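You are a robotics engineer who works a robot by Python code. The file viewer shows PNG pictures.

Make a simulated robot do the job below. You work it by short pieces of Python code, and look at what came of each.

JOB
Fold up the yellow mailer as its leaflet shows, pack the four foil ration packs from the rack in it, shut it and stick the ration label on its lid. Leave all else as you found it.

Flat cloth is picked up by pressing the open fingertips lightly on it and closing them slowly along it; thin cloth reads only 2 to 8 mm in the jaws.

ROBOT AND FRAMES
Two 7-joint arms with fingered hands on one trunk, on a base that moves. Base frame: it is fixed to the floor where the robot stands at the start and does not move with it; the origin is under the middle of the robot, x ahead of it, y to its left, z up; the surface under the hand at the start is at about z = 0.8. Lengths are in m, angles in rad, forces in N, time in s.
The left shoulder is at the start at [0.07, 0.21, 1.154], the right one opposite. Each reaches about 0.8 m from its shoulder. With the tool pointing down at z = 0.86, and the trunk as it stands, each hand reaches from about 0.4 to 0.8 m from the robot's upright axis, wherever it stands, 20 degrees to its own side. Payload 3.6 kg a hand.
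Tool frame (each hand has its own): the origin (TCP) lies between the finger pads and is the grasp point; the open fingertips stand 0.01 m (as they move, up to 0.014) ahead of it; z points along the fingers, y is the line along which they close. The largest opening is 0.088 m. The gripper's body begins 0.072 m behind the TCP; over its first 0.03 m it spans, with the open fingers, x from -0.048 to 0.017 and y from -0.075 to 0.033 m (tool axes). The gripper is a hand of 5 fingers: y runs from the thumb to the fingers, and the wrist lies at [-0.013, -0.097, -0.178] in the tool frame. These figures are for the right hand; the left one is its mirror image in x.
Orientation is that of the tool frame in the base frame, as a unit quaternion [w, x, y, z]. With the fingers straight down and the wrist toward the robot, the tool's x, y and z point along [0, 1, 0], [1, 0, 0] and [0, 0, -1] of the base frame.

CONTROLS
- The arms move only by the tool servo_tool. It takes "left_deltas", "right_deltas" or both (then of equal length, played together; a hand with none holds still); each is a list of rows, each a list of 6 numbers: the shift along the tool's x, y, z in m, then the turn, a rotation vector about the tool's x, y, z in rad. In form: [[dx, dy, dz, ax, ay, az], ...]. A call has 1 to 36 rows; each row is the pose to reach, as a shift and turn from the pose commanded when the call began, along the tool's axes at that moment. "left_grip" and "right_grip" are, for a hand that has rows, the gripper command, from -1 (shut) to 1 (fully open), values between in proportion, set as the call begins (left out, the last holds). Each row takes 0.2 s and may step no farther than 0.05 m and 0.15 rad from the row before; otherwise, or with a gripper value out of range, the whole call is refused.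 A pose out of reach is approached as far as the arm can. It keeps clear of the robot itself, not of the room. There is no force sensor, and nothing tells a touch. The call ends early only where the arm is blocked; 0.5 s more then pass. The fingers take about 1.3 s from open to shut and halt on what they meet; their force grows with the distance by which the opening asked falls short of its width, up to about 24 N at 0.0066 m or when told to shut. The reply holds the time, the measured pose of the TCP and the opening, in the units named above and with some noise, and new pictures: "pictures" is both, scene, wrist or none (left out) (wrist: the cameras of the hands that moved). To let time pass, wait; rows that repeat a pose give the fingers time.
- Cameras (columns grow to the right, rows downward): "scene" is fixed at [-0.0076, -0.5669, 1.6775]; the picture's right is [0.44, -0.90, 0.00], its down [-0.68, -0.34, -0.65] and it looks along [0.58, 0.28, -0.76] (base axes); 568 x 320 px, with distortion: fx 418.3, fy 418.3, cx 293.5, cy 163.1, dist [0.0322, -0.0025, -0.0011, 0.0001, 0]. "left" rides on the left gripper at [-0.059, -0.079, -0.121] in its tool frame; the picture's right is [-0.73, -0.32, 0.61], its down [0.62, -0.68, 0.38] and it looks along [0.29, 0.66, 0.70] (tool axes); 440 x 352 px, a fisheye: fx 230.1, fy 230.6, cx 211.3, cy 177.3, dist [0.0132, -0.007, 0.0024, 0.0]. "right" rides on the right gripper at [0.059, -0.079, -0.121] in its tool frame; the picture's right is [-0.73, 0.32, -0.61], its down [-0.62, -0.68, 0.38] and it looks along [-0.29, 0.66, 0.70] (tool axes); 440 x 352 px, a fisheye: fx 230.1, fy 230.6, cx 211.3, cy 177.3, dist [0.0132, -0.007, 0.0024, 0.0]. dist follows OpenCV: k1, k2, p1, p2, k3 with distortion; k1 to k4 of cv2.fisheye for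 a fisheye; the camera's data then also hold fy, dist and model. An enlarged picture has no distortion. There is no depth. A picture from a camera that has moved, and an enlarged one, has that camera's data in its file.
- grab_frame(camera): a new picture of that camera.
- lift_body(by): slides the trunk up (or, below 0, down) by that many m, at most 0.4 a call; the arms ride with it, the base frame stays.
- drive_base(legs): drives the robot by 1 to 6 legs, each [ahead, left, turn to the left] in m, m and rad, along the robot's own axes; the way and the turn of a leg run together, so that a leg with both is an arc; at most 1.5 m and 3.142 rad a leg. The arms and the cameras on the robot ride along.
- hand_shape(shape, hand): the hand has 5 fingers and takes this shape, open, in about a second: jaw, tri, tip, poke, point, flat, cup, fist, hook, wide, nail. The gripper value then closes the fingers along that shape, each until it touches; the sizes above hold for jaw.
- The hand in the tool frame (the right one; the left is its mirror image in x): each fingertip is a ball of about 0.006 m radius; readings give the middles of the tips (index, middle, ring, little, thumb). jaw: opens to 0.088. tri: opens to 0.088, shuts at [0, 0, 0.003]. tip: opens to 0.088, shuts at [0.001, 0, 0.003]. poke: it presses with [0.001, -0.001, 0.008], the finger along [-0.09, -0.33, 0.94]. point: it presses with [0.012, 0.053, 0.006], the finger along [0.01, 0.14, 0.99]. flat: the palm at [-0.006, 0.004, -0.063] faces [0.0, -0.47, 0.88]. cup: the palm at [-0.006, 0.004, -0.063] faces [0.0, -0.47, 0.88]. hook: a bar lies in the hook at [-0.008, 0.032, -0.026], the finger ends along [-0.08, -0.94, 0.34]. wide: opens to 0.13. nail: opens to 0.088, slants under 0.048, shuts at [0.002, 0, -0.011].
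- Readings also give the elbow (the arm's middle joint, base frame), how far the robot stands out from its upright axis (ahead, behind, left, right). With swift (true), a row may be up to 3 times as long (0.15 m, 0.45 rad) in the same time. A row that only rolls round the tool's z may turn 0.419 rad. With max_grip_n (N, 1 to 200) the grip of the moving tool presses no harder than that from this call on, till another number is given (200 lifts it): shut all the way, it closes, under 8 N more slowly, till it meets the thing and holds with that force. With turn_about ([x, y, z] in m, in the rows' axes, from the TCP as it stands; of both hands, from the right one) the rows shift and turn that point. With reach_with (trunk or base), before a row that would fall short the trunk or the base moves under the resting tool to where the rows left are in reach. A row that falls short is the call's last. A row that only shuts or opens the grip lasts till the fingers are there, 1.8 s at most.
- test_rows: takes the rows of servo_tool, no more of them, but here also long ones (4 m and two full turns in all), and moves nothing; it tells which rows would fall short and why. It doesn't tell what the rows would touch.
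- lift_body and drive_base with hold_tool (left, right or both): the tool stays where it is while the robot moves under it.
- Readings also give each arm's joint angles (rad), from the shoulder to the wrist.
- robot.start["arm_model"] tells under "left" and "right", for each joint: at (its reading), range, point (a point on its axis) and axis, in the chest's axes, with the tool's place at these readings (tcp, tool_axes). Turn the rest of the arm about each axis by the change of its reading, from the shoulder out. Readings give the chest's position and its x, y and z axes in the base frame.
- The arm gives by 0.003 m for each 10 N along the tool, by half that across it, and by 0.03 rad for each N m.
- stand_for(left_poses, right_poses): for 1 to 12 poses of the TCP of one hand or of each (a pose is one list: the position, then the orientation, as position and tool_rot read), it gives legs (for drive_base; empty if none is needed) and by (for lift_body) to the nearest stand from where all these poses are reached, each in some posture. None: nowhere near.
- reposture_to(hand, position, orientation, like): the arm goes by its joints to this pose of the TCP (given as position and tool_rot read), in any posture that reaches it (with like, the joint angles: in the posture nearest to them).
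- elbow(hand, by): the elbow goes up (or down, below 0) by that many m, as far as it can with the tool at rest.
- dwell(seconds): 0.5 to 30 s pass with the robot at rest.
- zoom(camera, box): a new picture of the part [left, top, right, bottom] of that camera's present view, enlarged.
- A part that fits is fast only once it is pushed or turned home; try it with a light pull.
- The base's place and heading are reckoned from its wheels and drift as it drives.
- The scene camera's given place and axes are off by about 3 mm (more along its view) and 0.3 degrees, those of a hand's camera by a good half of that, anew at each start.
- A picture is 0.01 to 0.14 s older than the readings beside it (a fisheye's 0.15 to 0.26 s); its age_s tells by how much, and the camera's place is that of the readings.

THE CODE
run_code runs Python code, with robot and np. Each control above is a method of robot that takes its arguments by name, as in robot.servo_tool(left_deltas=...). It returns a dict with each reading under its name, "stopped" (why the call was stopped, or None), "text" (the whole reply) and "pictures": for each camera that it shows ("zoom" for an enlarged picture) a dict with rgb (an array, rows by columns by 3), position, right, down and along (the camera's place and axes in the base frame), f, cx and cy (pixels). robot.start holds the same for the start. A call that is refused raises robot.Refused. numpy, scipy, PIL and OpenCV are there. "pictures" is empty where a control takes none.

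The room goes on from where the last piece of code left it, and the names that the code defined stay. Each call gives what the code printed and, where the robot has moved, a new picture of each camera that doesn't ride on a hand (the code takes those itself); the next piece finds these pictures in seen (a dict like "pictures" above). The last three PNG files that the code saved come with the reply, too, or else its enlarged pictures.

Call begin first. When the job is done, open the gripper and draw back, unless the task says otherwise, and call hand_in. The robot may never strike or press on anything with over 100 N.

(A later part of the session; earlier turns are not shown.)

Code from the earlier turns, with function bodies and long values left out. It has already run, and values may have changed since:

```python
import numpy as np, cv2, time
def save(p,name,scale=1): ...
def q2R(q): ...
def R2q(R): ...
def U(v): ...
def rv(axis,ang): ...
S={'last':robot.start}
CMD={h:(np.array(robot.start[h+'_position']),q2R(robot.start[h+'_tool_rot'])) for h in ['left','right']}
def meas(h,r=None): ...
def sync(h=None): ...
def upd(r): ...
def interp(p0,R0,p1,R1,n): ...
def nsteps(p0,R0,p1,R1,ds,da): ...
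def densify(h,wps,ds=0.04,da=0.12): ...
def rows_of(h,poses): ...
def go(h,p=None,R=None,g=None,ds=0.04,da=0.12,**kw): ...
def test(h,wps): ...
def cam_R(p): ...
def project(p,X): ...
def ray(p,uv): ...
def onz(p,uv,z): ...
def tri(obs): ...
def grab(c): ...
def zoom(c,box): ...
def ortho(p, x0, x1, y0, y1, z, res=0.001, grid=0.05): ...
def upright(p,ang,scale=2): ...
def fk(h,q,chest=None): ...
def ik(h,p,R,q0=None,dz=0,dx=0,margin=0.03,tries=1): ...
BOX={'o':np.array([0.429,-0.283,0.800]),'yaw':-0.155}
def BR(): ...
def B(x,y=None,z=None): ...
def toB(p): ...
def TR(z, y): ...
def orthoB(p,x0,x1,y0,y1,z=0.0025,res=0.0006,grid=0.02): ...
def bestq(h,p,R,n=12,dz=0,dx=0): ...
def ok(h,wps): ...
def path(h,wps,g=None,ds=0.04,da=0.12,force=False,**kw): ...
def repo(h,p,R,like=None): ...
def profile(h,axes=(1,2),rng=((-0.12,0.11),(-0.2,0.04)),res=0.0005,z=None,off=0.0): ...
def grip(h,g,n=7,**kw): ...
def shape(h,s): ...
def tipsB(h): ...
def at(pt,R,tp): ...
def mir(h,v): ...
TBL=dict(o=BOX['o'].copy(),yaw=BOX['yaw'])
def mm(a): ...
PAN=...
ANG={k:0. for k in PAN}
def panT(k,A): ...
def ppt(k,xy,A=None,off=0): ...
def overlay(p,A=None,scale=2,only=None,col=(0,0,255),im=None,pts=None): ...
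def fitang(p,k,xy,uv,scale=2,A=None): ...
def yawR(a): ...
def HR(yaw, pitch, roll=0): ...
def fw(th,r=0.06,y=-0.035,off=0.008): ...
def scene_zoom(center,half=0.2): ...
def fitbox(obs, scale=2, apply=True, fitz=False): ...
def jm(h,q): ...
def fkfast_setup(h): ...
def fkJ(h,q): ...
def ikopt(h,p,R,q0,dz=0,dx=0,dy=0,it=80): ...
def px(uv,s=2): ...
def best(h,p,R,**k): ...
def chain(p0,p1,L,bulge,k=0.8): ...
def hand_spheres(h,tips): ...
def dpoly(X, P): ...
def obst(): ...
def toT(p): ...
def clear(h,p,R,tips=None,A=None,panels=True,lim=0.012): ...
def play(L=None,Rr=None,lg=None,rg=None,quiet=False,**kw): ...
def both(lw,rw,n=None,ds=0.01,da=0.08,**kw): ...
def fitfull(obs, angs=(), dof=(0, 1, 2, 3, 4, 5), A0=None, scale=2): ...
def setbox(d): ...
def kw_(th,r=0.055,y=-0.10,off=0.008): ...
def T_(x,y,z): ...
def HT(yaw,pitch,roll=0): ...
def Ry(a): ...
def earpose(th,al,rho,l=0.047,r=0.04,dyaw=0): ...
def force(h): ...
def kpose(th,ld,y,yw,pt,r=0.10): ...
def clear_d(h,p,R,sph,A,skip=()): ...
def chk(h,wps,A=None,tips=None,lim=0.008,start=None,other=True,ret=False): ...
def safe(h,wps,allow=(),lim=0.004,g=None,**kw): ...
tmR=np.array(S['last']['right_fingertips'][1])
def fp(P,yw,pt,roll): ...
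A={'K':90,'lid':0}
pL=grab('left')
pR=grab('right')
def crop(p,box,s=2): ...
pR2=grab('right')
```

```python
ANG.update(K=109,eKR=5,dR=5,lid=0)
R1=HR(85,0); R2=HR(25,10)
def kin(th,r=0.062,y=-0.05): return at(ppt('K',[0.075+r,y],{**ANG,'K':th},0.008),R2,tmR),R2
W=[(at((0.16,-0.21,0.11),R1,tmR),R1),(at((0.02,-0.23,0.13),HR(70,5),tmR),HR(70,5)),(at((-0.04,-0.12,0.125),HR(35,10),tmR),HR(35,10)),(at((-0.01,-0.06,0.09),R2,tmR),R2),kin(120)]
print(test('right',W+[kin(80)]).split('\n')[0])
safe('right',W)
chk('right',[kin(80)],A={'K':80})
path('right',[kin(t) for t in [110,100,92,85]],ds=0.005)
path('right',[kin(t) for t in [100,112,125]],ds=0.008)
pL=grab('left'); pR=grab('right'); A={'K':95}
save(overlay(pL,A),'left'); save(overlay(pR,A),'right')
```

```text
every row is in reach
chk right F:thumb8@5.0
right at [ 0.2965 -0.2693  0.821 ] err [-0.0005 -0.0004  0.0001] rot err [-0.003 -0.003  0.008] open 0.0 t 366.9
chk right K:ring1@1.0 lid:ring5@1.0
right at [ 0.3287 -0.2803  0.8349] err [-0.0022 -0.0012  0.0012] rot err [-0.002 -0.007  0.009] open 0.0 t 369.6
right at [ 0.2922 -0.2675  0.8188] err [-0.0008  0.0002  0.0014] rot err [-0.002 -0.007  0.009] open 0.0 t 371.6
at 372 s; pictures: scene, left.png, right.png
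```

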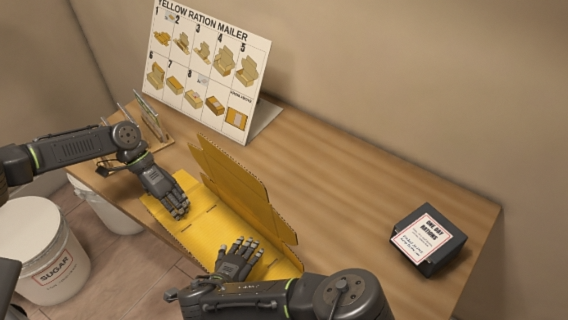

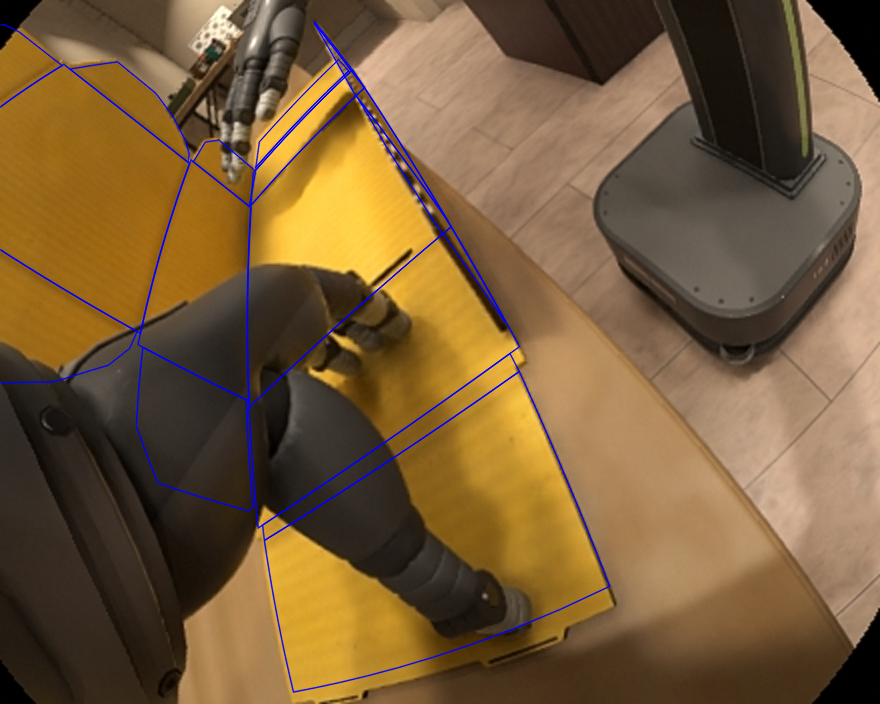

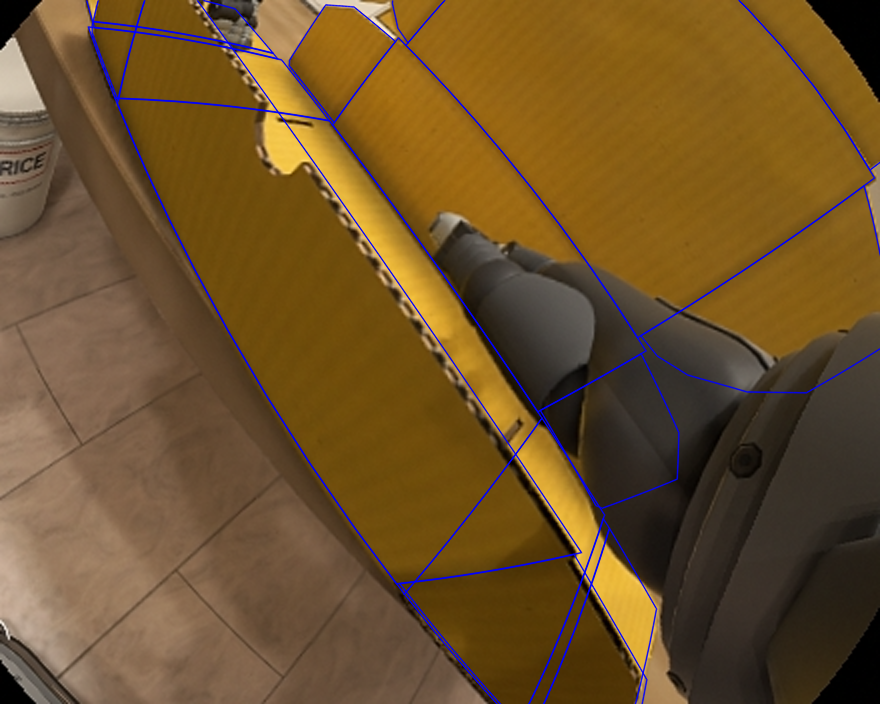

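```python
path('right',[kin(t) for t in [105,92,81.5]],ds=0.006)
path('right',[kin(t) for t in [95,110,125]],ds=0.008)
ANG.update(K=91.5,F=78)
R3=HR(15,10)
def fwp(t,R=R3,r=0.055,y=-0.035): return at(fw(t,r,y),R,tmR),R
W=[(at((-0.01,-0.05,0.115),R2,tmR),R2),(at((-0.115,-0.045,0.11),HR(20,12),tmR),HR(20,12)),fwp(58)]
print(test('right',W+[fwp(136)]).split('\n')[0])
print(clear('left',*meas('left'),A={'F':138},lim=0.02))
```

```text
right at [ 0.3334 -0.2815  0.8354] err [-0.0011 -0.0013  0.0017] rot err [-0.003 -0.006  0.009] open 0.0 t 374.1
right at [ 0.2926 -0.2693  0.8185] err [-0.0004 -0.0016  0.0011] rot err [-0.002 -0.007  0.009] open 0.0 t 376.3
right hand would fall short: row 2, 3, 4 (row 2: the arm would meet the robot's body; short by 0.051 m and 0.052 rad; the last pose is in reach with the trunk moved by 0.05 m; with reach_with the robot looks for a place from which the rows are in reach)
table:thumb1 eFL:middle-7 sL:index-3 iL:thumb-3
at 376 s; pictures: scene
```

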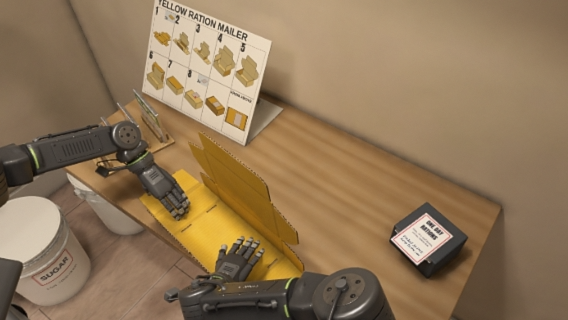

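```python
safe('right',W[:1])
go('left',B(-0.037,0.206,0.0),ds=0.008,quiet=True); go('left',B(-0.037,0.206,0.03),ds=0.02,quiet=True); sync()
r=upd(robot.lift_body(by=0.08,hold_tool='both')); print(r['chest position']); sync()
PLb=(B(0.008,0.208,0.02),HR(-88,-1))
safe('left',[PLb]); sync('left'); go('left',*PLb,quiet=True)
print(clear('left',B(0.008,0.208,0.003),PLb[1],A={'F':138},lim=0.02))
go('left',B(0.008,0.208,-0.012),ds=0.005,quiet=True); force('left')
R3=HR(25,10)
def fwp(t,R=R3,r=0.055,y=-0.02): return at(fw(t,r,y,0.009),R,tmR),R
W=[(at((-0.115,-0.045,0.11),R3,tmR),R3),fwp(58)]
print(test('right',W+[fwp(136)]).split('\n')[0]); chk('right',W)
```

```text
chk right clear
right at [ 0.2523 -0.2561  0.8885] err [ 0.0003 -0.0008  0.0043] rot err [-0.002 -0.004  0.008] open 0.0 t 377.4
[-0.1216, -0.2897, 1.2577]
chk left clear
left at [ 0.4262 -0.0085  0.8221] err [-0.0026  0.0026  0.0021] rot err [ 0.003 -0.    -0.003] open 0.1044 t 383.0
table:middle-4 eFL:index20 eKL:little16 sL:middle-7 iL:thumb-3
left err(box) [ 2.  -2.8 16.6] rot [-0.034 -0.013  0.001]
right hand would fall short: row 1, 2 (row 1: joint 2, 6 at its end (1 is at the shoulder); short by 0.048 m and 0.0 rad; another posture of the arm reaches the last pose; with reach_with the robot looks for a place from which the rows are in reach)
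chk right clear
at 386 s; pictures: scene
```

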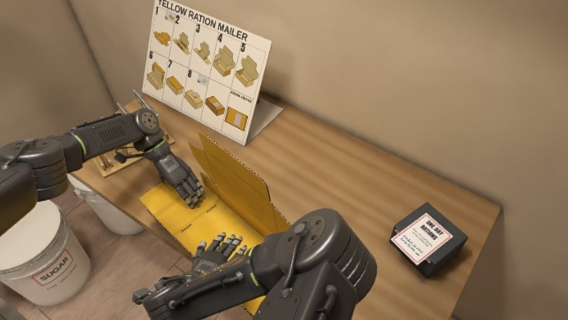

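```python
def pnormal(k,A): return panT(k,A)[:3,2]
def touch(h,k,xy,A,R,ref,side=-1,tips=None,pen=0.0,only=None):
    A={**ANG,**A}; C,r,nm=hand_spheres(h,S['last'][h+'_fingertips'] if tips is None else tips)
    p=at(ppt(k,xy,A,side*0.008),R,ref); T=panT(k,A); L=(toB(C@R.T+p)-T[:3,3])@T[:3,:3]
    ins=np.array([cv2.pointPolygonTest((PAN[k][2]*1000).astype(np.float32),(float(a*1000),float(b*1000)),True)>-2 for a,b in L[:,:2]])
    if only: ins&=np.isin(nm,only)
    d=(side*L[:,2]-r-0.0015)[ins].min()
    return p-BR()@T[:3,2]*side*(d+pen),R
R3=HR(52,5)
def fwp(t): return touch('right','F',[-0.075-0.056,-0.055],{'F':t},R3,tmR)
W=[(at((-0.03,-0.07,0.125),HR(45,8),tmR),HR(45,8)),(at((-0.12,-0.06,0.11),R3,tmR),R3),fwp(60)]
print(test('right',W+[fwp(90),fwp(136)]).split('\n')[0]); chk('right',W)
for t in [80,100,120,136]: print(t,clear('right',*fwp(t),A={'F':t}))
```

```text
every row is in reach
chk right clear
80 F:little0 eFR:little9
100 F:little0 eFR:little9
120 F:ring0 eFR:little10
136 F:ring0 eFR:little12
at 386 s; pictures: scene
```

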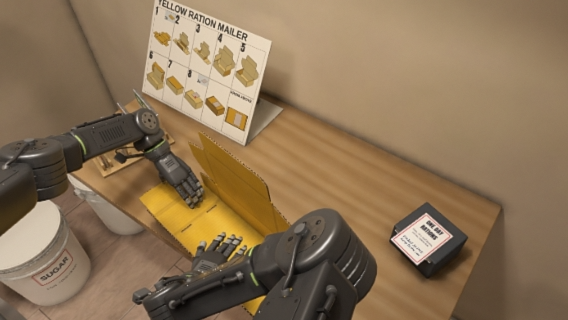

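```python
R3=HR(44,5)
def fwp(t): return touch('right','F',[-0.075-0.052,-0.055],{'F':t},R3,tmR)
W=[(at((-0.03,-0.07,0.125),HR(45,8),tmR),HR(45,8)),(at((-0.12,-0.06,0.11),HR(50,5),tmR),HR(50,5)),fwp(60)]
safe('right',W)
path('right',[fwp(t) for t in [75,90,105,120,130,138]],ds=0.007); force('right'); force('left')
pa=grab('left'); save(overlay(pa,{'F':135}),'z1')
path('right',[fwp(t) for t in [125,110,95,80,65]],ds=0.01)
pL=grab('left'); pR=grab('right'); A={'F':90}
save(overlay(pL,A),'left'); save(overlay(pR,A),'right')
```

```text
chk right clear
right at [ 0.1462 -0.2587  0.8174] err [-0.0032 -0.0013  0.004 ] rot err [ 0.001 -0.006 -0.001] open 0.0 t 389.2
right at [ 0.22   -0.2815  0.8241] err [-0.0028 -0.0021  0.0039] rot err [ 0.003 -0.01   0.002] open 0.0 t 392.9
right err(box) [-2.1 -2.8  3.9] rot [ 0.006 -0.008  0.002]
left err(box) [ 2.1 -3.4 17.8] rot [-0.039 -0.018 -0.001]
right at [ 0.1538 -0.2593  0.8212] err [-0.0007 -0.0004  0.0031] rot err [ 0.002 -0.004  0.   ] open 0.0 t 396.1
at 396 s; pictures: scene, z1.png, left.png, right.png
```

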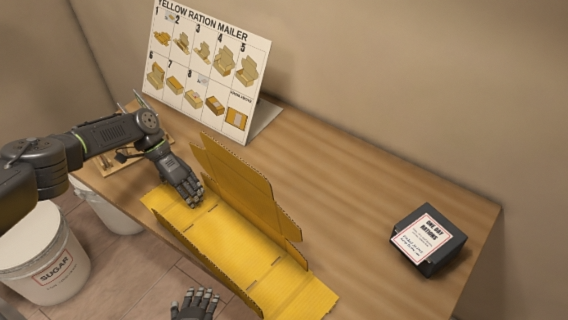

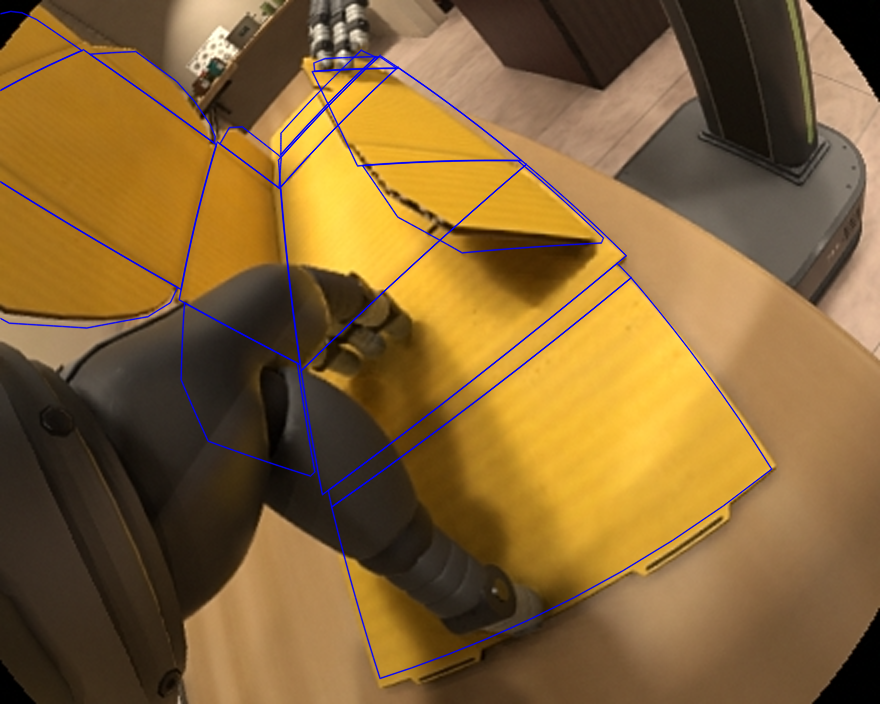

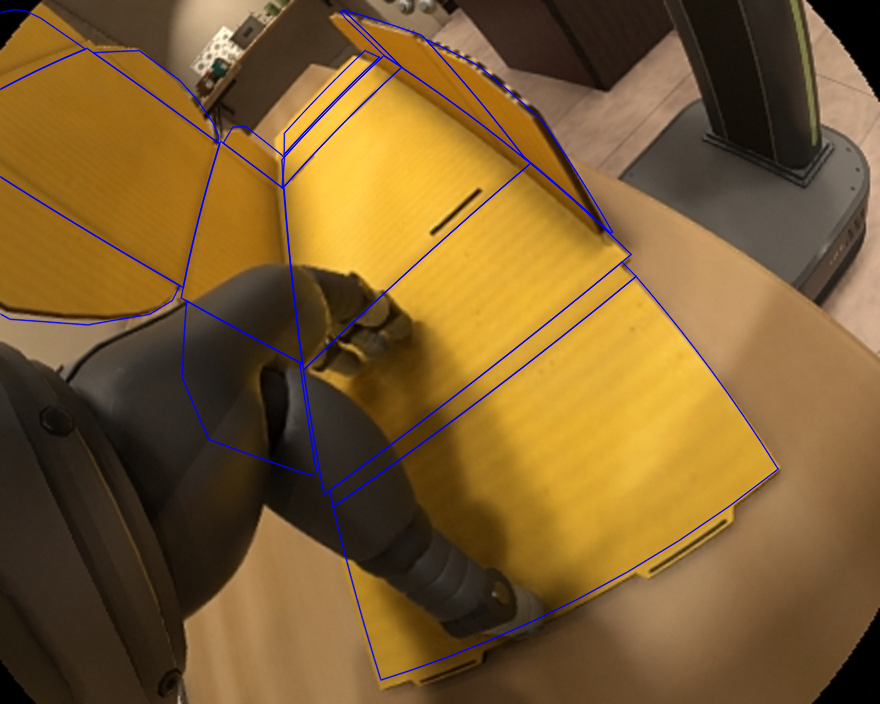

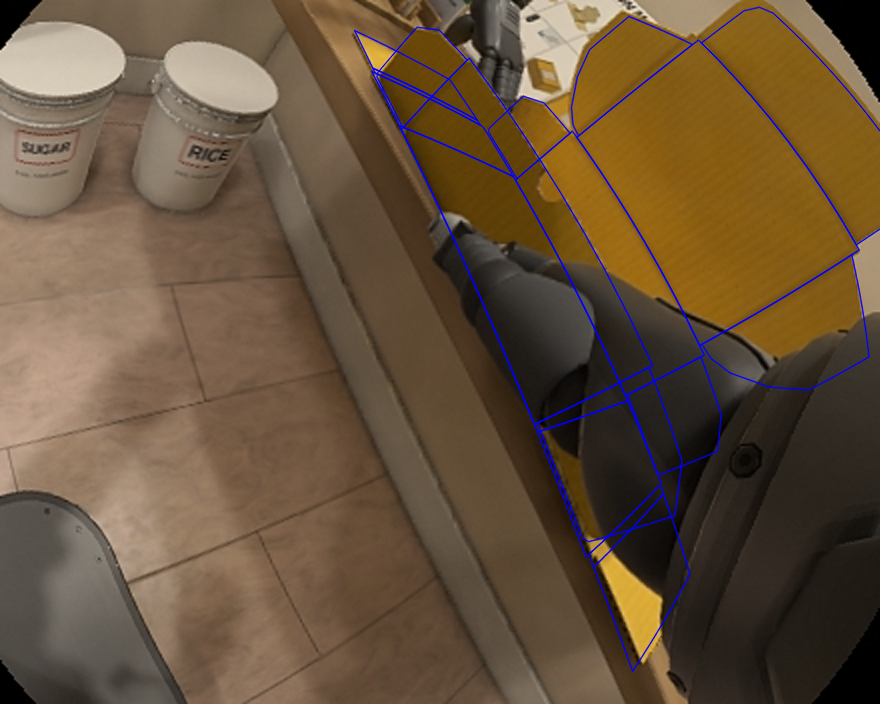

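```python
d,a=fitfull([(pL,'base',(-40,109),(456,211)),(pL,'iL',(-68,270),(779,468)),(pL,'iL',(68,270),(381,688)),(pL,'iR',(68,-270),(276,137)),(pL,'eFR',(-130,-182),(331,17)),(pR,'iR',(-68,-270),(641,665)),(pR,'iL',(-68,270),(355,32)),(pR,'lid',(293,-104),(860,247)),(pR,'lid',(293,104),(699,36)),(pL,'lid',(293,-104),(85,45)),(pR,'F',(-148,10),(545,170))],angs=['F','K'],dof=(0,1,5),A0={'F':90})
setbox(d); ANG.update(F=a['F'],K=a['K'])
print(toT(BOX['o']),np.degrees(BOX['yaw']-TBL['yaw']))
go('right',at((-0.14,-0.17,0.12),HR(50,5),tmR),HR(50,5))
shape('right','point'); tpR=np.array(S['last']['right_fingertips'][0]); print(S['last']['right_fingertips'])
def sg(h): return -1 if h=='right' else 1
def HH(h,yaw,pitch,roll=0): return HR(yaw,pitch,roll) if h=='right' else HR(-yaw,pitch,-roll)
def earp(h,k,al,yw,pt,l=0.052,zz=0.038,roll=0):
    tp=np.array(S['last'][h+'_fingertips'][0]); x=(0.075+zz)*(1 if 'K' in k else -1)
    return touch(h,k,[x,sg(h)*(0.112+l)],{k:al},HH(h,yw,pt,roll),tp,only=['index'])
EF=[(-15,50,12),(0,50,12),(20,55,12),(40,62,12),(60,70,12),(80,80,12),(100,88,12),(115,92,12),(128,95,12)]
for al,yw,pt in EF:
    p,R=earp('right','eFR',al,yw,pt); print(al,clear('right',p,R,A={'eFR':al},lim=0.02),best('right',p,R)[1:3])
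```

```text
mm [4.8 0.9 0. ] deg [0. 0. 1.] {'F': 89.9, 'K': 93.2} res [ 3. -1. -2. -1. -1. -3.  2.  2.  8.  8. -1. -3. -0. -2. -3. -0. -4. -1.  2.  2.  2. -4.]
[-0.0687  0.0608  0.    ] -6.87347877216109
right hand would fall short: row 1 (row 1: joint 4 at its end (1 is at the shoulder); short by 0.018 m and 0.017 rad; the last pose is in reach with the trunk moved by 0.05 m; with reach_with the robot looks for a place from which the rows are in reach)
Traceback (most recent call last):
  File "code85", line 5, in <module>
    go('right',at((-0.14,-0.17,0.12),HR(50,5),tmR),HR(50,5))
    ~~^^^^^^^^^^^^^^^^^^^^^^^^^^^^^^^^^^^^^^^^^^^^^^^^^^^^^^
  File "code3", line 54, in go
    return path(h,[(p,R)],g,ds,da,**kw)
  File "code12", line 8, in path
    if not force and not ok(h,wps): raise RuntimeError('not reachable')
                                    ^^^^^^^^^^^^^^^^^^^^^^^^^^^^^^^^^^^
RuntimeError: not reachable
at 396 s; pictures: scene
```

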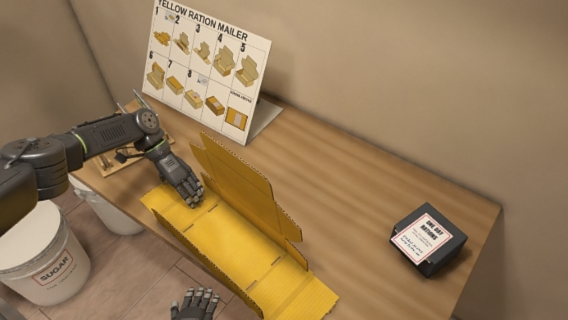

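```python
safe('right',[(at((-0.12,-0.15,0.06),HR(60,5),tmR),HR(60,5))])
shape('right','point'); tpR=np.array(S['last']['right_fingertips'][0]); print(S['last']['right_fingertips'])
def sg(h): return -1 if h=='right' else 1
def HH(h,yaw,pitch,roll=0): return HR(yaw,pitch,roll) if h=='right' else HR(-yaw,pitch,-roll)
def earp(h,k,al,yw,pt,l=0.052,zz=0.038,roll=0):
    tp=np.array(S['last'][h+'_fingertips'][0]); x=(0.075+zz)*(1 if 'K' in k else -1)
    return touch(h,k,[x,sg(h)*(0.112+l)],{k:al},HH(h,yw,pt,roll),tp,only=['index'])
EF=[(-15,45,15),(0,45,15),(20,52,15),(40,62,15),(60,70,15),(80,80,15),(100,90,15),(115,95,15),(128,100,15)]
for al,yw,pt in EF:
    p,R=earp('right','eFR',al,yw,pt); print(al,clear('right',p,R,A={'eFR':al},lim=0.02),toB(p+R@tpR),best('right',p,R)[1:3])
```

```text
chk right clear
right at [ 0.1373 -0.3747  0.8397] err [-0.0033 -0.0008  0.003 ] rot err [ 0.003 -0.008 -0.006] open 0.0 t 397.3
[[0.0129, 0.0554, -0.0024], [-0.0082, -0.0072, -0.046], [-0.0213, -0.0096, -0.047], [-0.0314, -0.0094, -0.0518], [0.0143, 0.029, -0.024]]
-15 eFR:index0 [-0.096  -0.1602  0.04  ] (np.float64(1.594436429147036e-16), np.float64(0.37130525755009236))
0 eFR:index0 [-0.0828 -0.164   0.04  ] (np.float64(1.7785780651003303e-16), np.float64(0.3908315167768994))
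20 eFR:index0 [-0.0645 -0.1635  0.04  ] (np.float64(2.0966485394705203e-16), np.float64(0.45662328151255105))
40 eFR:index0 [-0.0475 -0.1568  0.04  ] (np.float64(2.603703785810335e-16), np.float64(0.5694341297983707))
60 eFR:index0 [-0.0339 -0.1447  0.0401] (np.float64(2.396682302503803e-16), np.float64(0.6903897974770299))
80 eFR:index0 [-0.0252 -0.1286  0.0401] (np.float64(3.0852728809837733e-16), np.float64(0.8446744466970246))
100 eFR:index0 [-0.0225 -0.1106  0.0401] (np.float64(2.447620443054753e-16), np.float64(0.8764926585561338))
115 eFR:index0 [-0.0247 -0.097   0.0401] (np.float64(2.4127004076160016e-16), np.float64(0.8075211199044655))
128 eFR:index0 dR:palm19 [-0.0294 -0.0861  0.0401] (np.float64(4.637263367040817e-16), np.float64(0.8055424631823431))
at 398 s; pictures: scene
```

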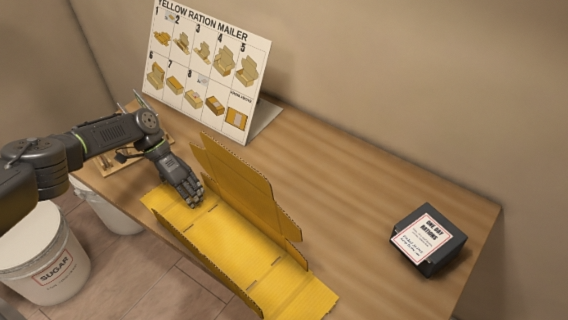

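```python
sync('right')
W=[earp('right','eFR',*e) for e in EF]
safe('right',W[:1])
path('right',W[1:],ds=0.008); force('right')
pa=grab('right'); save(overlay(pa,{'eFR':128}),'z1')
path('right',[W[-2],W[-3],W[-4],earp('right','eFR',55,85,15,l=0.062)],ds=0.012)
pL=grab('left'); pR=grab('right'); A={'eFR':85}
save(overlay(pL,A),'left'); save(overlay(pR,A),'right')
```

```text
chk right clear
right at [ 0.1895 -0.374   0.8221] err [-0.0008 -0.0002 -0.0012] rot err [0.004 0.002 0.002] open 0.0 t 399.4
right at [ 0.3229 -0.3363  0.8224] err [ 0.001  0.001 -0.001] rot err [-0.001  0.003 -0.   ] open 0.0808 t 404.8
right err(box) [ 0.7  1.2 -1. ] rot [-0.001  0.003 -0.   ]
right at [ 0.2894 -0.3994  0.8273] err [-0.0005  0.0002  0.0007] rot err [-0.002  0.006 -0.002] open 0.0808 t 408.1
at 408 s; pictures: scene, z1.png, left.png, right.png
```

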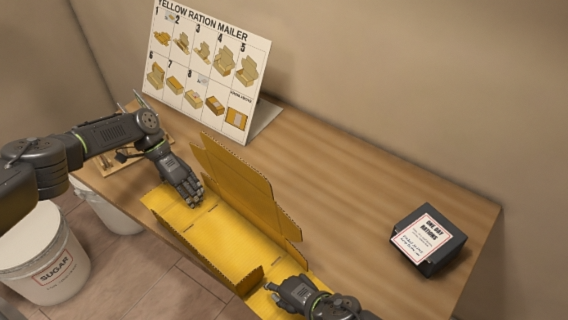

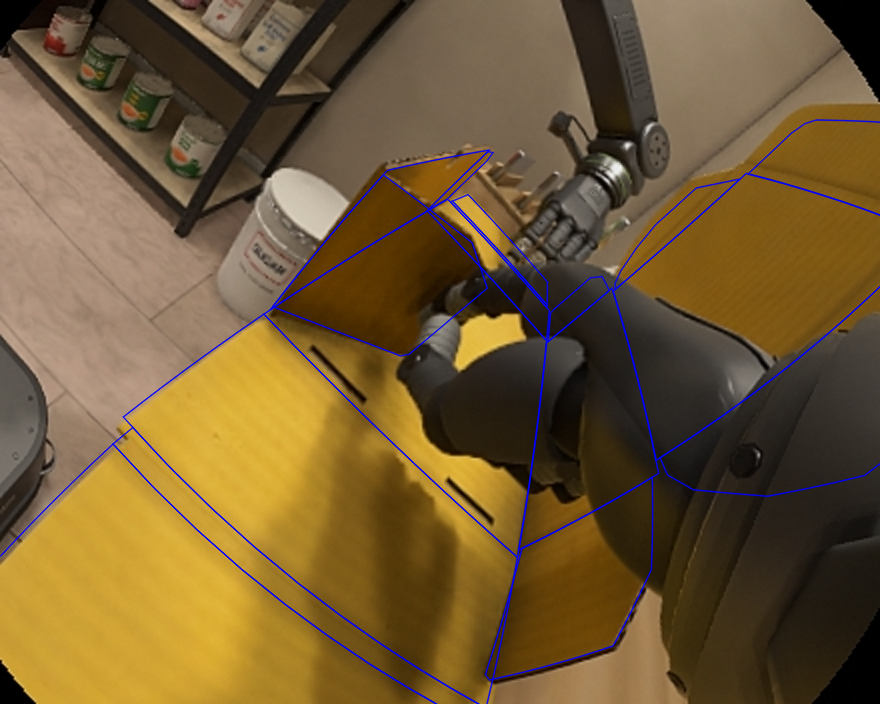

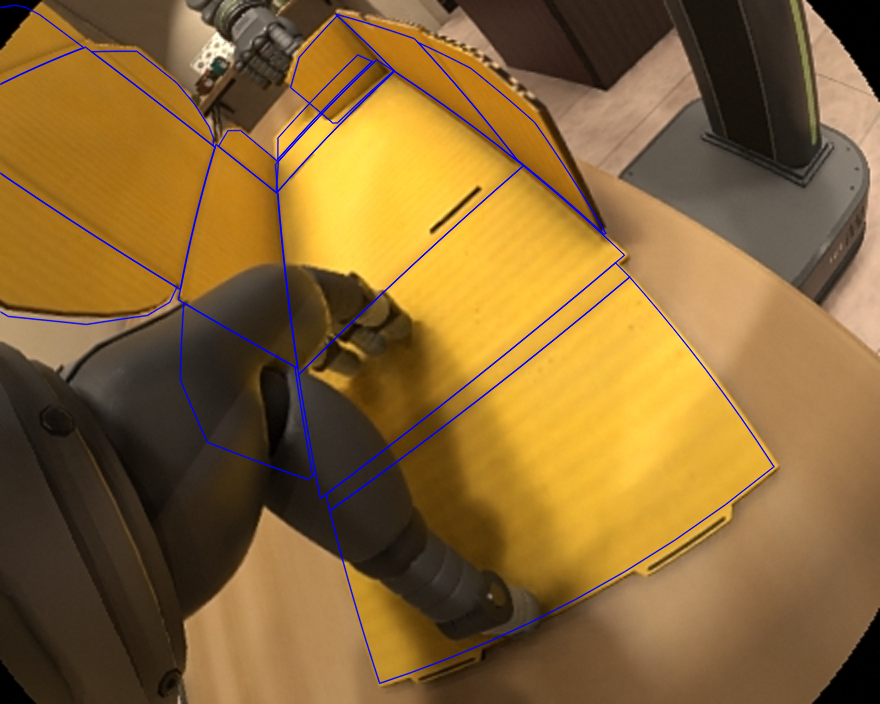

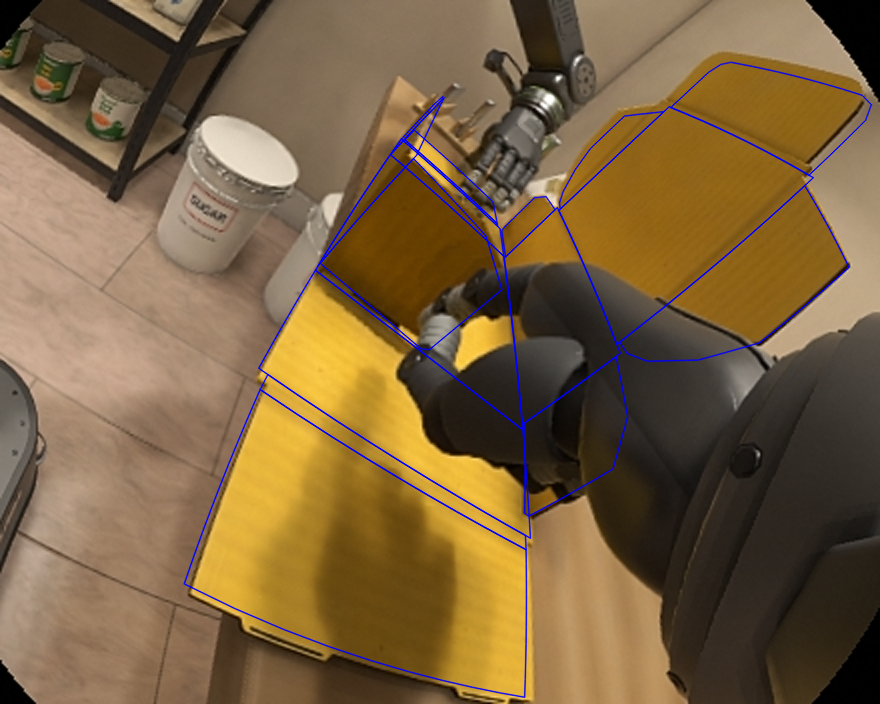

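```python
ANG.update(eFR=86,F=88,eKR=3)
EK=[(-18,98,15),(0,98,15),(20,92,15),(40,84,15),(60,76,12),(80,68,10),(100,60,8),(115,55,6),(128,50,5)]
for al,yw,pt in EK:
    p,R=earp('right','eKR',al,yw,pt,l=0.054); print(al,clear('right',p,R,A={'eKR':al},lim=0.02),toB(p+R@tpR),best('right',p,R)[1:3])
W=[earp('right','eKR',*e,l=0.054) for e in EK]
R=HR(90,15); W0=[(at((-0.02,-0.205,0.05),R,tpR),R),(at((0.10,-0.205,0.045),HR(96,15),tpR),HR(96,15)),W[0]]
chk('right',W0,lim=0.02); print(test('right',W0+W).split('\n')[0])
```

```text
-18 eKR:index0 [ 0.0945 -0.1585  0.0442] (np.float64(6.2877253357936345e-15), np.float64(0.44134515779669015))
0 eKR:index0 [ 0.0782 -0.1636  0.0433] (np.float64(1.9675159943996247e-16), np.float64(0.5211607686801977))
20 eKR:index0 [ 0.0595 -0.1627  0.0422] (np.float64(2.779024842816778e-16), np.float64(0.7560293825809247))
40 eKR:index0 [ 0.0424 -0.1554  0.0412] (np.float64(3.296522366252803e-16), np.float64(0.8195539252366402))
60 eKR:index0 [ 0.0288 -0.1424  0.0403] (np.float64(2.0026854743534788e-16), np.float64(0.9555814277823842))
80 eKR:index0 [ 0.0204 -0.1254  0.0397] (np.float64(3.58832069141596e-16), np.float64(0.8495073979708456))
100 eFR:thumb10 eKR:index0 dR:little18 [ 0.0182 -0.1065  0.0394] (np.float64(2.1563012291504486e-16), np.float64(0.7905870424910495))
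115 eFR:thumb-1 eKR:index0 dR:little15 [ 0.0209 -0.0924  0.0394] (np.float64(2.0105587276517247e-16), np.float64(0.7541016681119449))
128 eFR:thumb-7 eKR:index0 dR:little14 [ 0.026  -0.0813  0.0396] (np.float64(2.6558837364083264e-16), np.float64(0.651821683894982))
chk right eKR:index18@1.8
every row is in reach
at 408 s; pictures: scene
```

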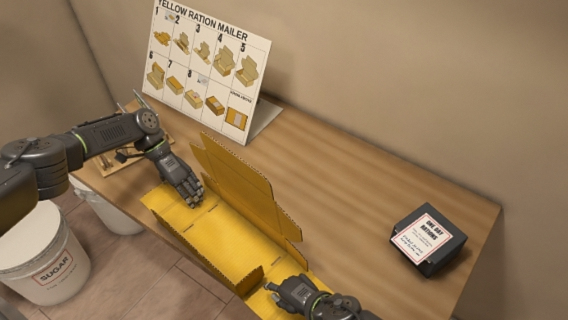

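```python
def search(h,k,al,yws,pts,rolls,zzs,ls,n=4):
    sph=hand_spheres(h,S['last'][h+'_fingertips']); out=[]
    for yw in yws:
      for pt in pts:
        for ro in rolls:
          for zz in zzs:
            for l in ls:
                p,R=earp(h,k,al,yw,pt,l,zz,ro); c=clear_d(h,p,R,sph,{**ANG,k:al},skip=(k,))
                kk=min(c,key=lambda q:c[q][0]); out.append((round(c[kk][0]*1000,1),kk,c[kk][1],yw,pt,ro,zz,l))
    out.sort(reverse=True)
    for o in out[:n]: print(al,o)
for al in [115,128]: search('right','eKR',al,[55,65,75],[-10,0,10],[0,15],[0.04,0.048],[0.05])
```

```text
115 (np.float64(8.9), 'eFR', np.str_('thumb'), 55, 10, 15, 0.048, 0.05)
115 (np.float64(8.4), 'eFR', np.str_('thumb'), 55, 10, 15, 0.04, 0.05)
115 (np.float64(7.0), 'dR', np.str_('ring'), 65, 10, 15, 0.04, 0.05)
115 (np.float64(6.8), 'dR', np.str_('ring'), 55, 0, 15, 0.04, 0.05)
128 (np.float64(4.6), 'eFR', np.str_('thumb'), 55, 10, 15, 0.04, 0.05)
128 (np.float64(3.5), 'dR', np.str_('little'), 55, 0, 0, 0.048, 0.05)
128 (np.float64(3.3), 'dR', np.str_('little'), 55, 10, 15, 0.048, 0.05)
128 (np.float64(-0.5), 'dR', np.str_('little'), 55, 0, 15, 0.04, 0.05)
at 408 s; pictures: none, as the robot has not moved
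```

```python
EK=[(-18,98,15,0),(0,98,15,0),(20,92,15,0),(40,84,15,3),(60,76,12,6),(80,68,10,10),(100,60,10,13),(115,55,10,15),(127,53,10,15)]
W=[earp('right','eKR',al,yw,pt,0.052,0.041,ro) for al,yw,pt,ro in EK]
safe('right',W0)
path('right',W[1:],ds=0.008); force('right')
save(overlay(grab('left'),{'eKR':127}),'z1')
ANG['eKR']=86
path('right',[W[-2],W[-3],W[-4],earp('right','eKR',55,70,10,0.062,0.041,10)],ds=0.012)
safe('right',[(at((0.0,-0.17,0.13),HR(70,0),tpR),HR(70,0))])
pL=grab('left'); pR=grab('right')
save(overlay(pL),'left'); save(overlay(pR),'right')
```

```text
chk right clear
right at [ 0.4202 -0.441   0.8262] err [ 0.0007 -0.0001 -0.0013] rot err [-0.002  0.002  0.   ] open 0.0808 t 410.3
right at [ 0.333  -0.3488  0.8318] err [-0.001  -0.0105  0.0036] rot err [ 0.008 -0.004 -0.011] open 0.0808 t 415.7
right err(box) [  1.9 -10.3   3.6] rot [ 0.009 -0.002 -0.011]
right at [ 0.3416 -0.3914  0.8359] err [ 0.0018  0.0018 -0.0012] rot err [0.003 0.003 0.001] open 0.0001 t 418.7
chk right clear
right at [ 0.302  -0.4217  0.9262] err [ 0.0041  0.003  -0.0014] rot err [-0.001  0.004 -0.004] open 0.0001 t 420.0
at 420 s; pictures: scene, z1.png, left.png, right.png
```

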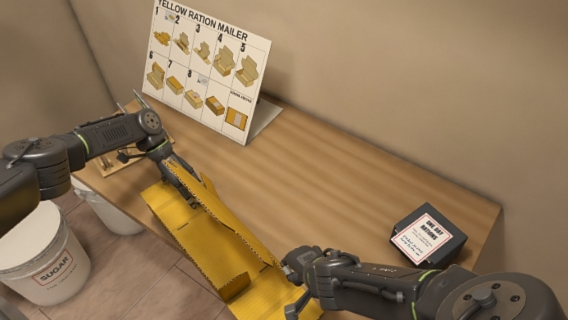

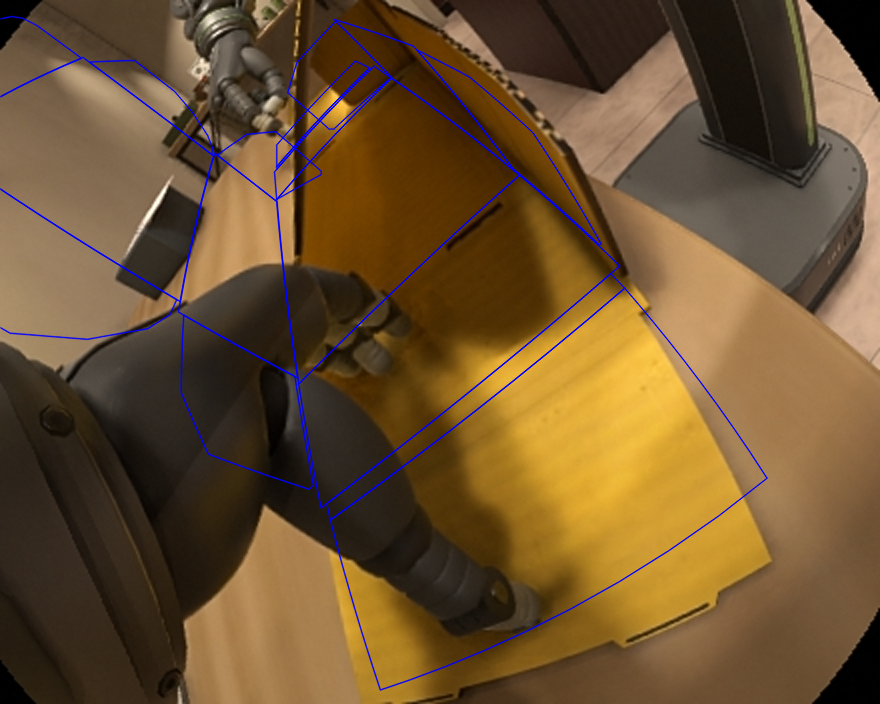

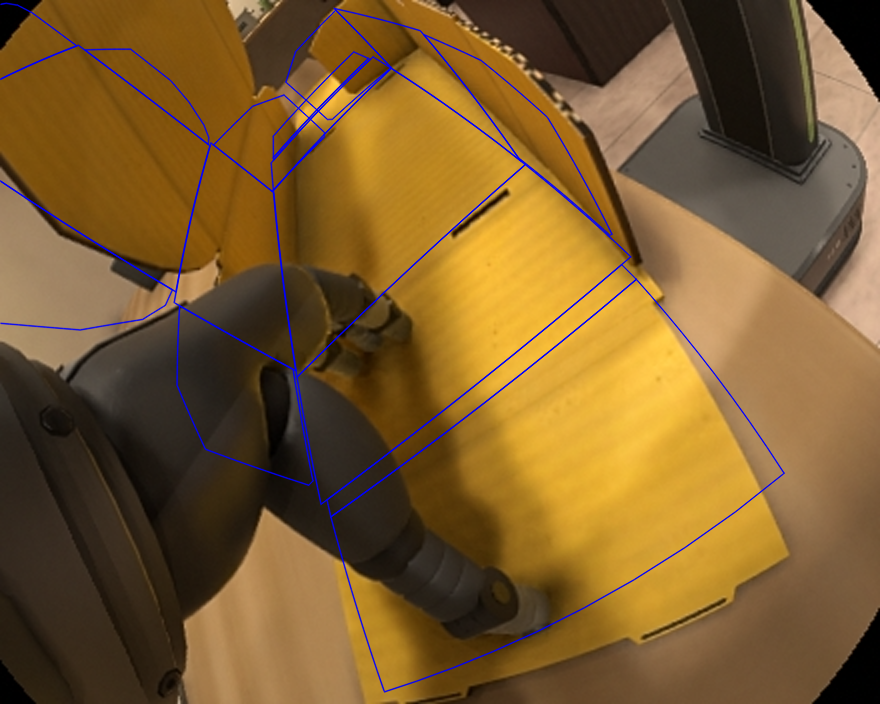

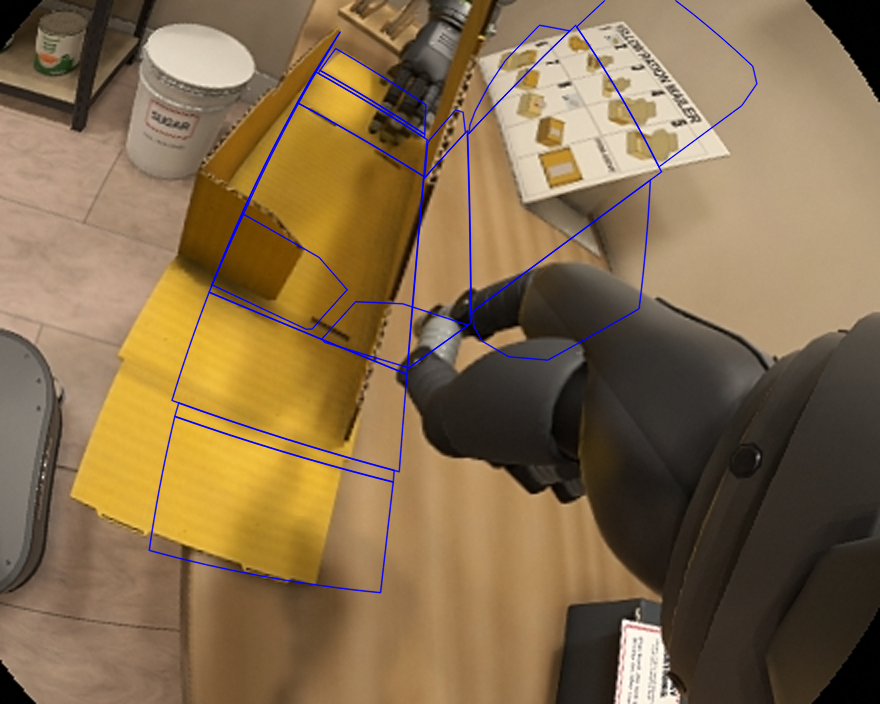

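```python
ANG.update(eKR=3,K=110)
d,a=fitfull([(pL,'base',(-40,109),(481,213)),(pL,'iL',(-68,270),(789,553)),(pR,'iR',(-68,-270),(72,495)),(pR,'iR',(68,-270),(318,583)),(pR,'sR',(-75,-190),(119,356)),(pR,'base',(40,-109),(331,328)),(pR,'F',(-148,-112),(201,167)),(pR,'eFR',(-130,-182),(303,249)),(pR,'eFL',(-130,182),(338,32)),(pL,'K',(149,108),(217,252)),(pL,'dL',(212,170),(62,235)),(pL,'K',(149,-108),(254,93))],angs=['F','K','eFR','lid'],dof=(0,1,5))
setbox(d); ANG.update({k:a[k] for k in ['F','K','eFR','lid']})
print(toT(BOX['o']),np.degrees(BOX['yaw']-TBL['yaw']))
print(clear('left',*meas('left'),lim=0.02))
save(overlay(pR),'right'); save(overlay(pL),'left')
uv=project(pR,B(0.075,-0.15,0.01))[0]; save(zoom('right',[uv[0]-45,uv[1]-45,uv[0]+45,uv[1]+45]),'z1',2)
```

```text
mm [-17.5   8.7   0. ] deg [ 0.   0.  -5.7] {'F': 85.0, 'K': 111.6, 'eFR': 84.9, 'lid': -1.0} res [-2. -3. -5. -9.  1. -4. -4. -5.  3. -7.  2. -2.  1. -2. -1. -0.  2. -3.  4.  5.  1.  2.  1.  7.]
[-0.085   0.0716  0.    ] -12.537617087636217
table:thumb1 base:middle10 eKL:little-8 sL:index-2 iL:thumb-2
at 420 s; pictures: right.png, left.png, z1.png
```

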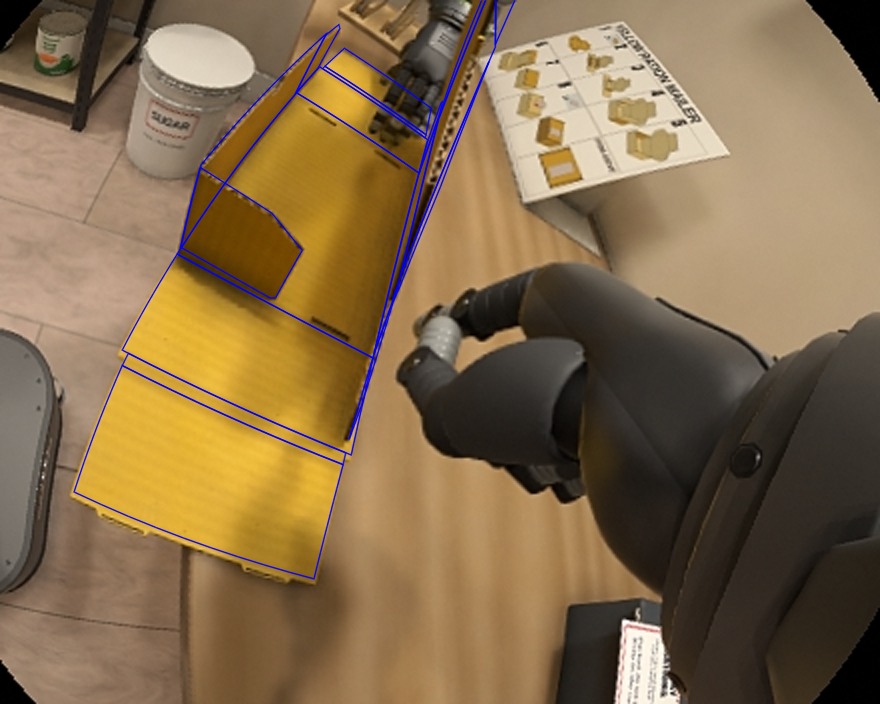

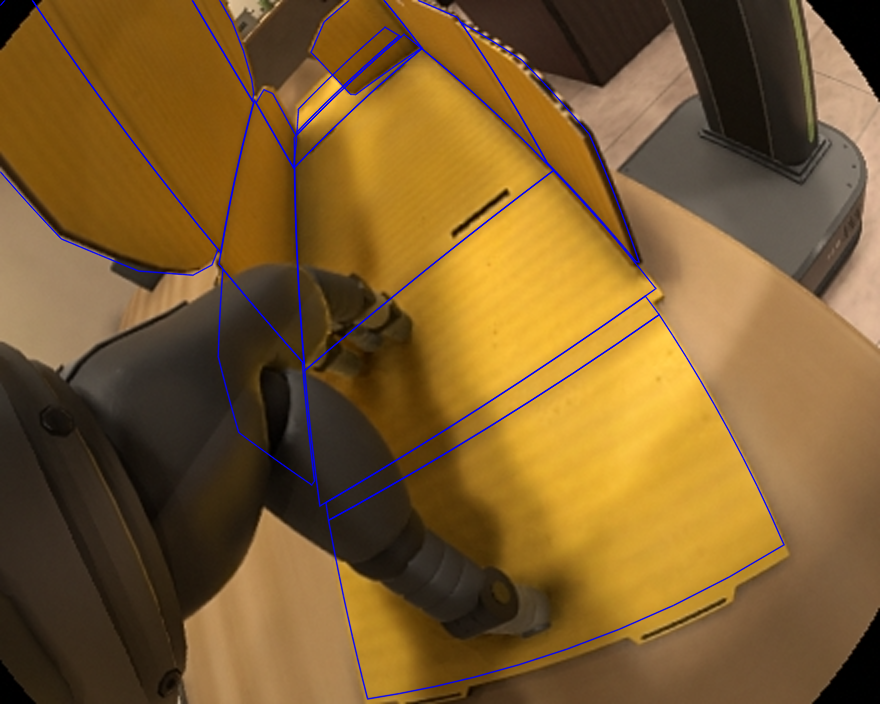

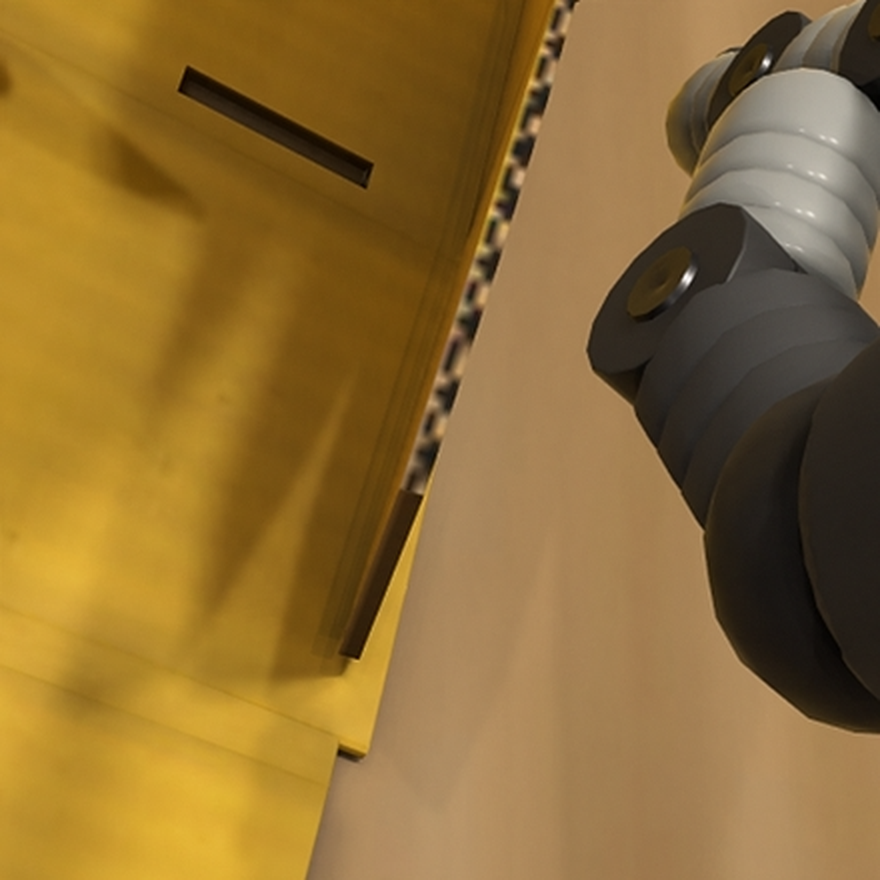

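```python
sync('right')
R2=HR(35,20)
def kin(th): return touch('right','K',[0.075+0.06,-0.045],{'K':th},R2,tpR,side=1,only=['index'])
W=[(at((-0.03,-0.15,0.12),HR(60,10),tpR),HR(60,10)),(at((-0.015,-0.06,0.10),R2,tpR),R2),kin(122)]
chk('right',W,lim=0.02)
for t in [112,90,74]: print(t,clear('right',*kin(t),A={'K':t},lim=0.02))
print(test('right',W+[kin(74)]).split('\n')[0])
```

```text
chk right F:thumb15@2.4 K:index12@3.0 lid:ring9@3.0 eFR:ring-3@2.9 dR:index-7@0.3
112 K:index0 lid:ring-4 eFR:thumb8 eKR:little14 dR:little-10
90 K:index0 lid:index4 eFR:thumb20 eKR:little18 dR:little9
74 K:index0 lid:index8
every row is in reach
at 420 s; pictures: scene
```

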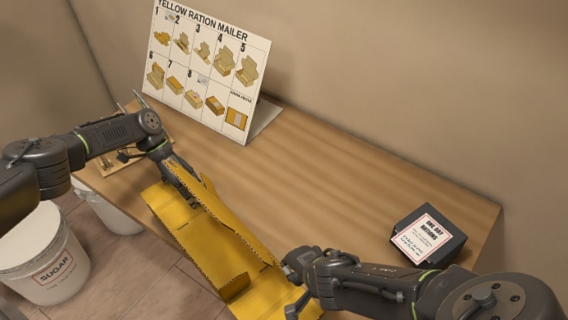

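```python
R2=HR(20,27)
def kin(th): return touch('right','K',[0.075+0.066,-0.03],{'K':th},R2,tpR,side=1,only=['index'])
p0,R0=CMD['right']
W=[(p0+B(-0.025,-0.02,0)-B(0,0,0),R0),(at((-0.04,-0.15,0.12),HR(55,15),tpR),HR(55,15)),(at((-0.015,-0.04,0.10),R2,tpR),R2),kin(120)]
chk('right',W,lim=0.02)
for t in [112,90,74]: print(t,clear('right',*kin(t),A={'K':t},lim=0.02))
print(test('right',W+[kin(74)]).split('\n')[0])
```

```text
chk right F:thumb3@3.3 K:index11@4.0 lid:index11@4.0 eFR:wrist9@4.0 dR:index11@0.2
112 F:wrist9 K:index0 lid:index0 eFR:wrist12 dR:little13
90 F:wrist19 K:index0 lid:index5 eFR:wrist17
74 K:index0 lid:index7 eFR:wrist17
every row is in reach
at 420 s; pictures: scene
```

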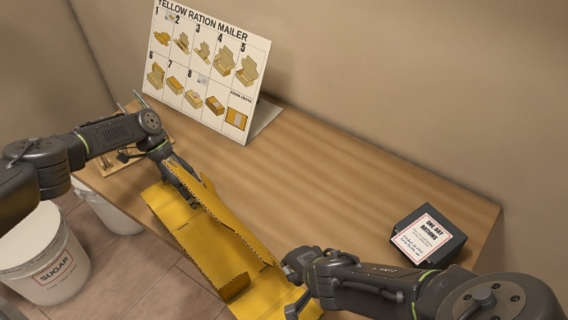

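```python
R2=HR(20,24)
def kin(th): return touch('right','lid',[0.159,-0.03],{'K':th},R2,tpR,side=1,only=['index'])
W=[(p0+B(-0.025,-0.02,0)-B(0,0,0),R0),(at((-0.04,-0.15,0.12),HR(55,15),tpR),HR(55,15)),(at((0.0,-0.04,0.105),R2,tpR),R2),kin(118)]
safe('right',W)
path('right',[kin(t) for t in [108,98,88,80,74]],ds=0.005)
path('right',[kin(t) for t in [85,100,112]],ds=0.008)
pL=grab('left'); pR=grab('right'); A={'K':84}
save(overlay(pL,A),'left'); save(overlay(pR,A),'right')
```

```text
chk right clear
right at [ 0.3177 -0.2474  0.8529] err [-0.002  -0.001   0.0037] rot err [-0.002 -0.003  0.007] open 0.0001 t 424.1
right at [ 0.3709 -0.2695  0.8615] err [-0.0054 -0.0009  0.0016] rot err [-0.003 -0.004  0.007] open 0.0806 t 427.6
right at [ 0.3224 -0.249   0.8542] err [-0.0034 -0.0002  0.0012] rot err [-0.001 -0.003  0.003] open 0.0001 t 429.8
at 430 s; pictures: scene, left.png, right.png
```

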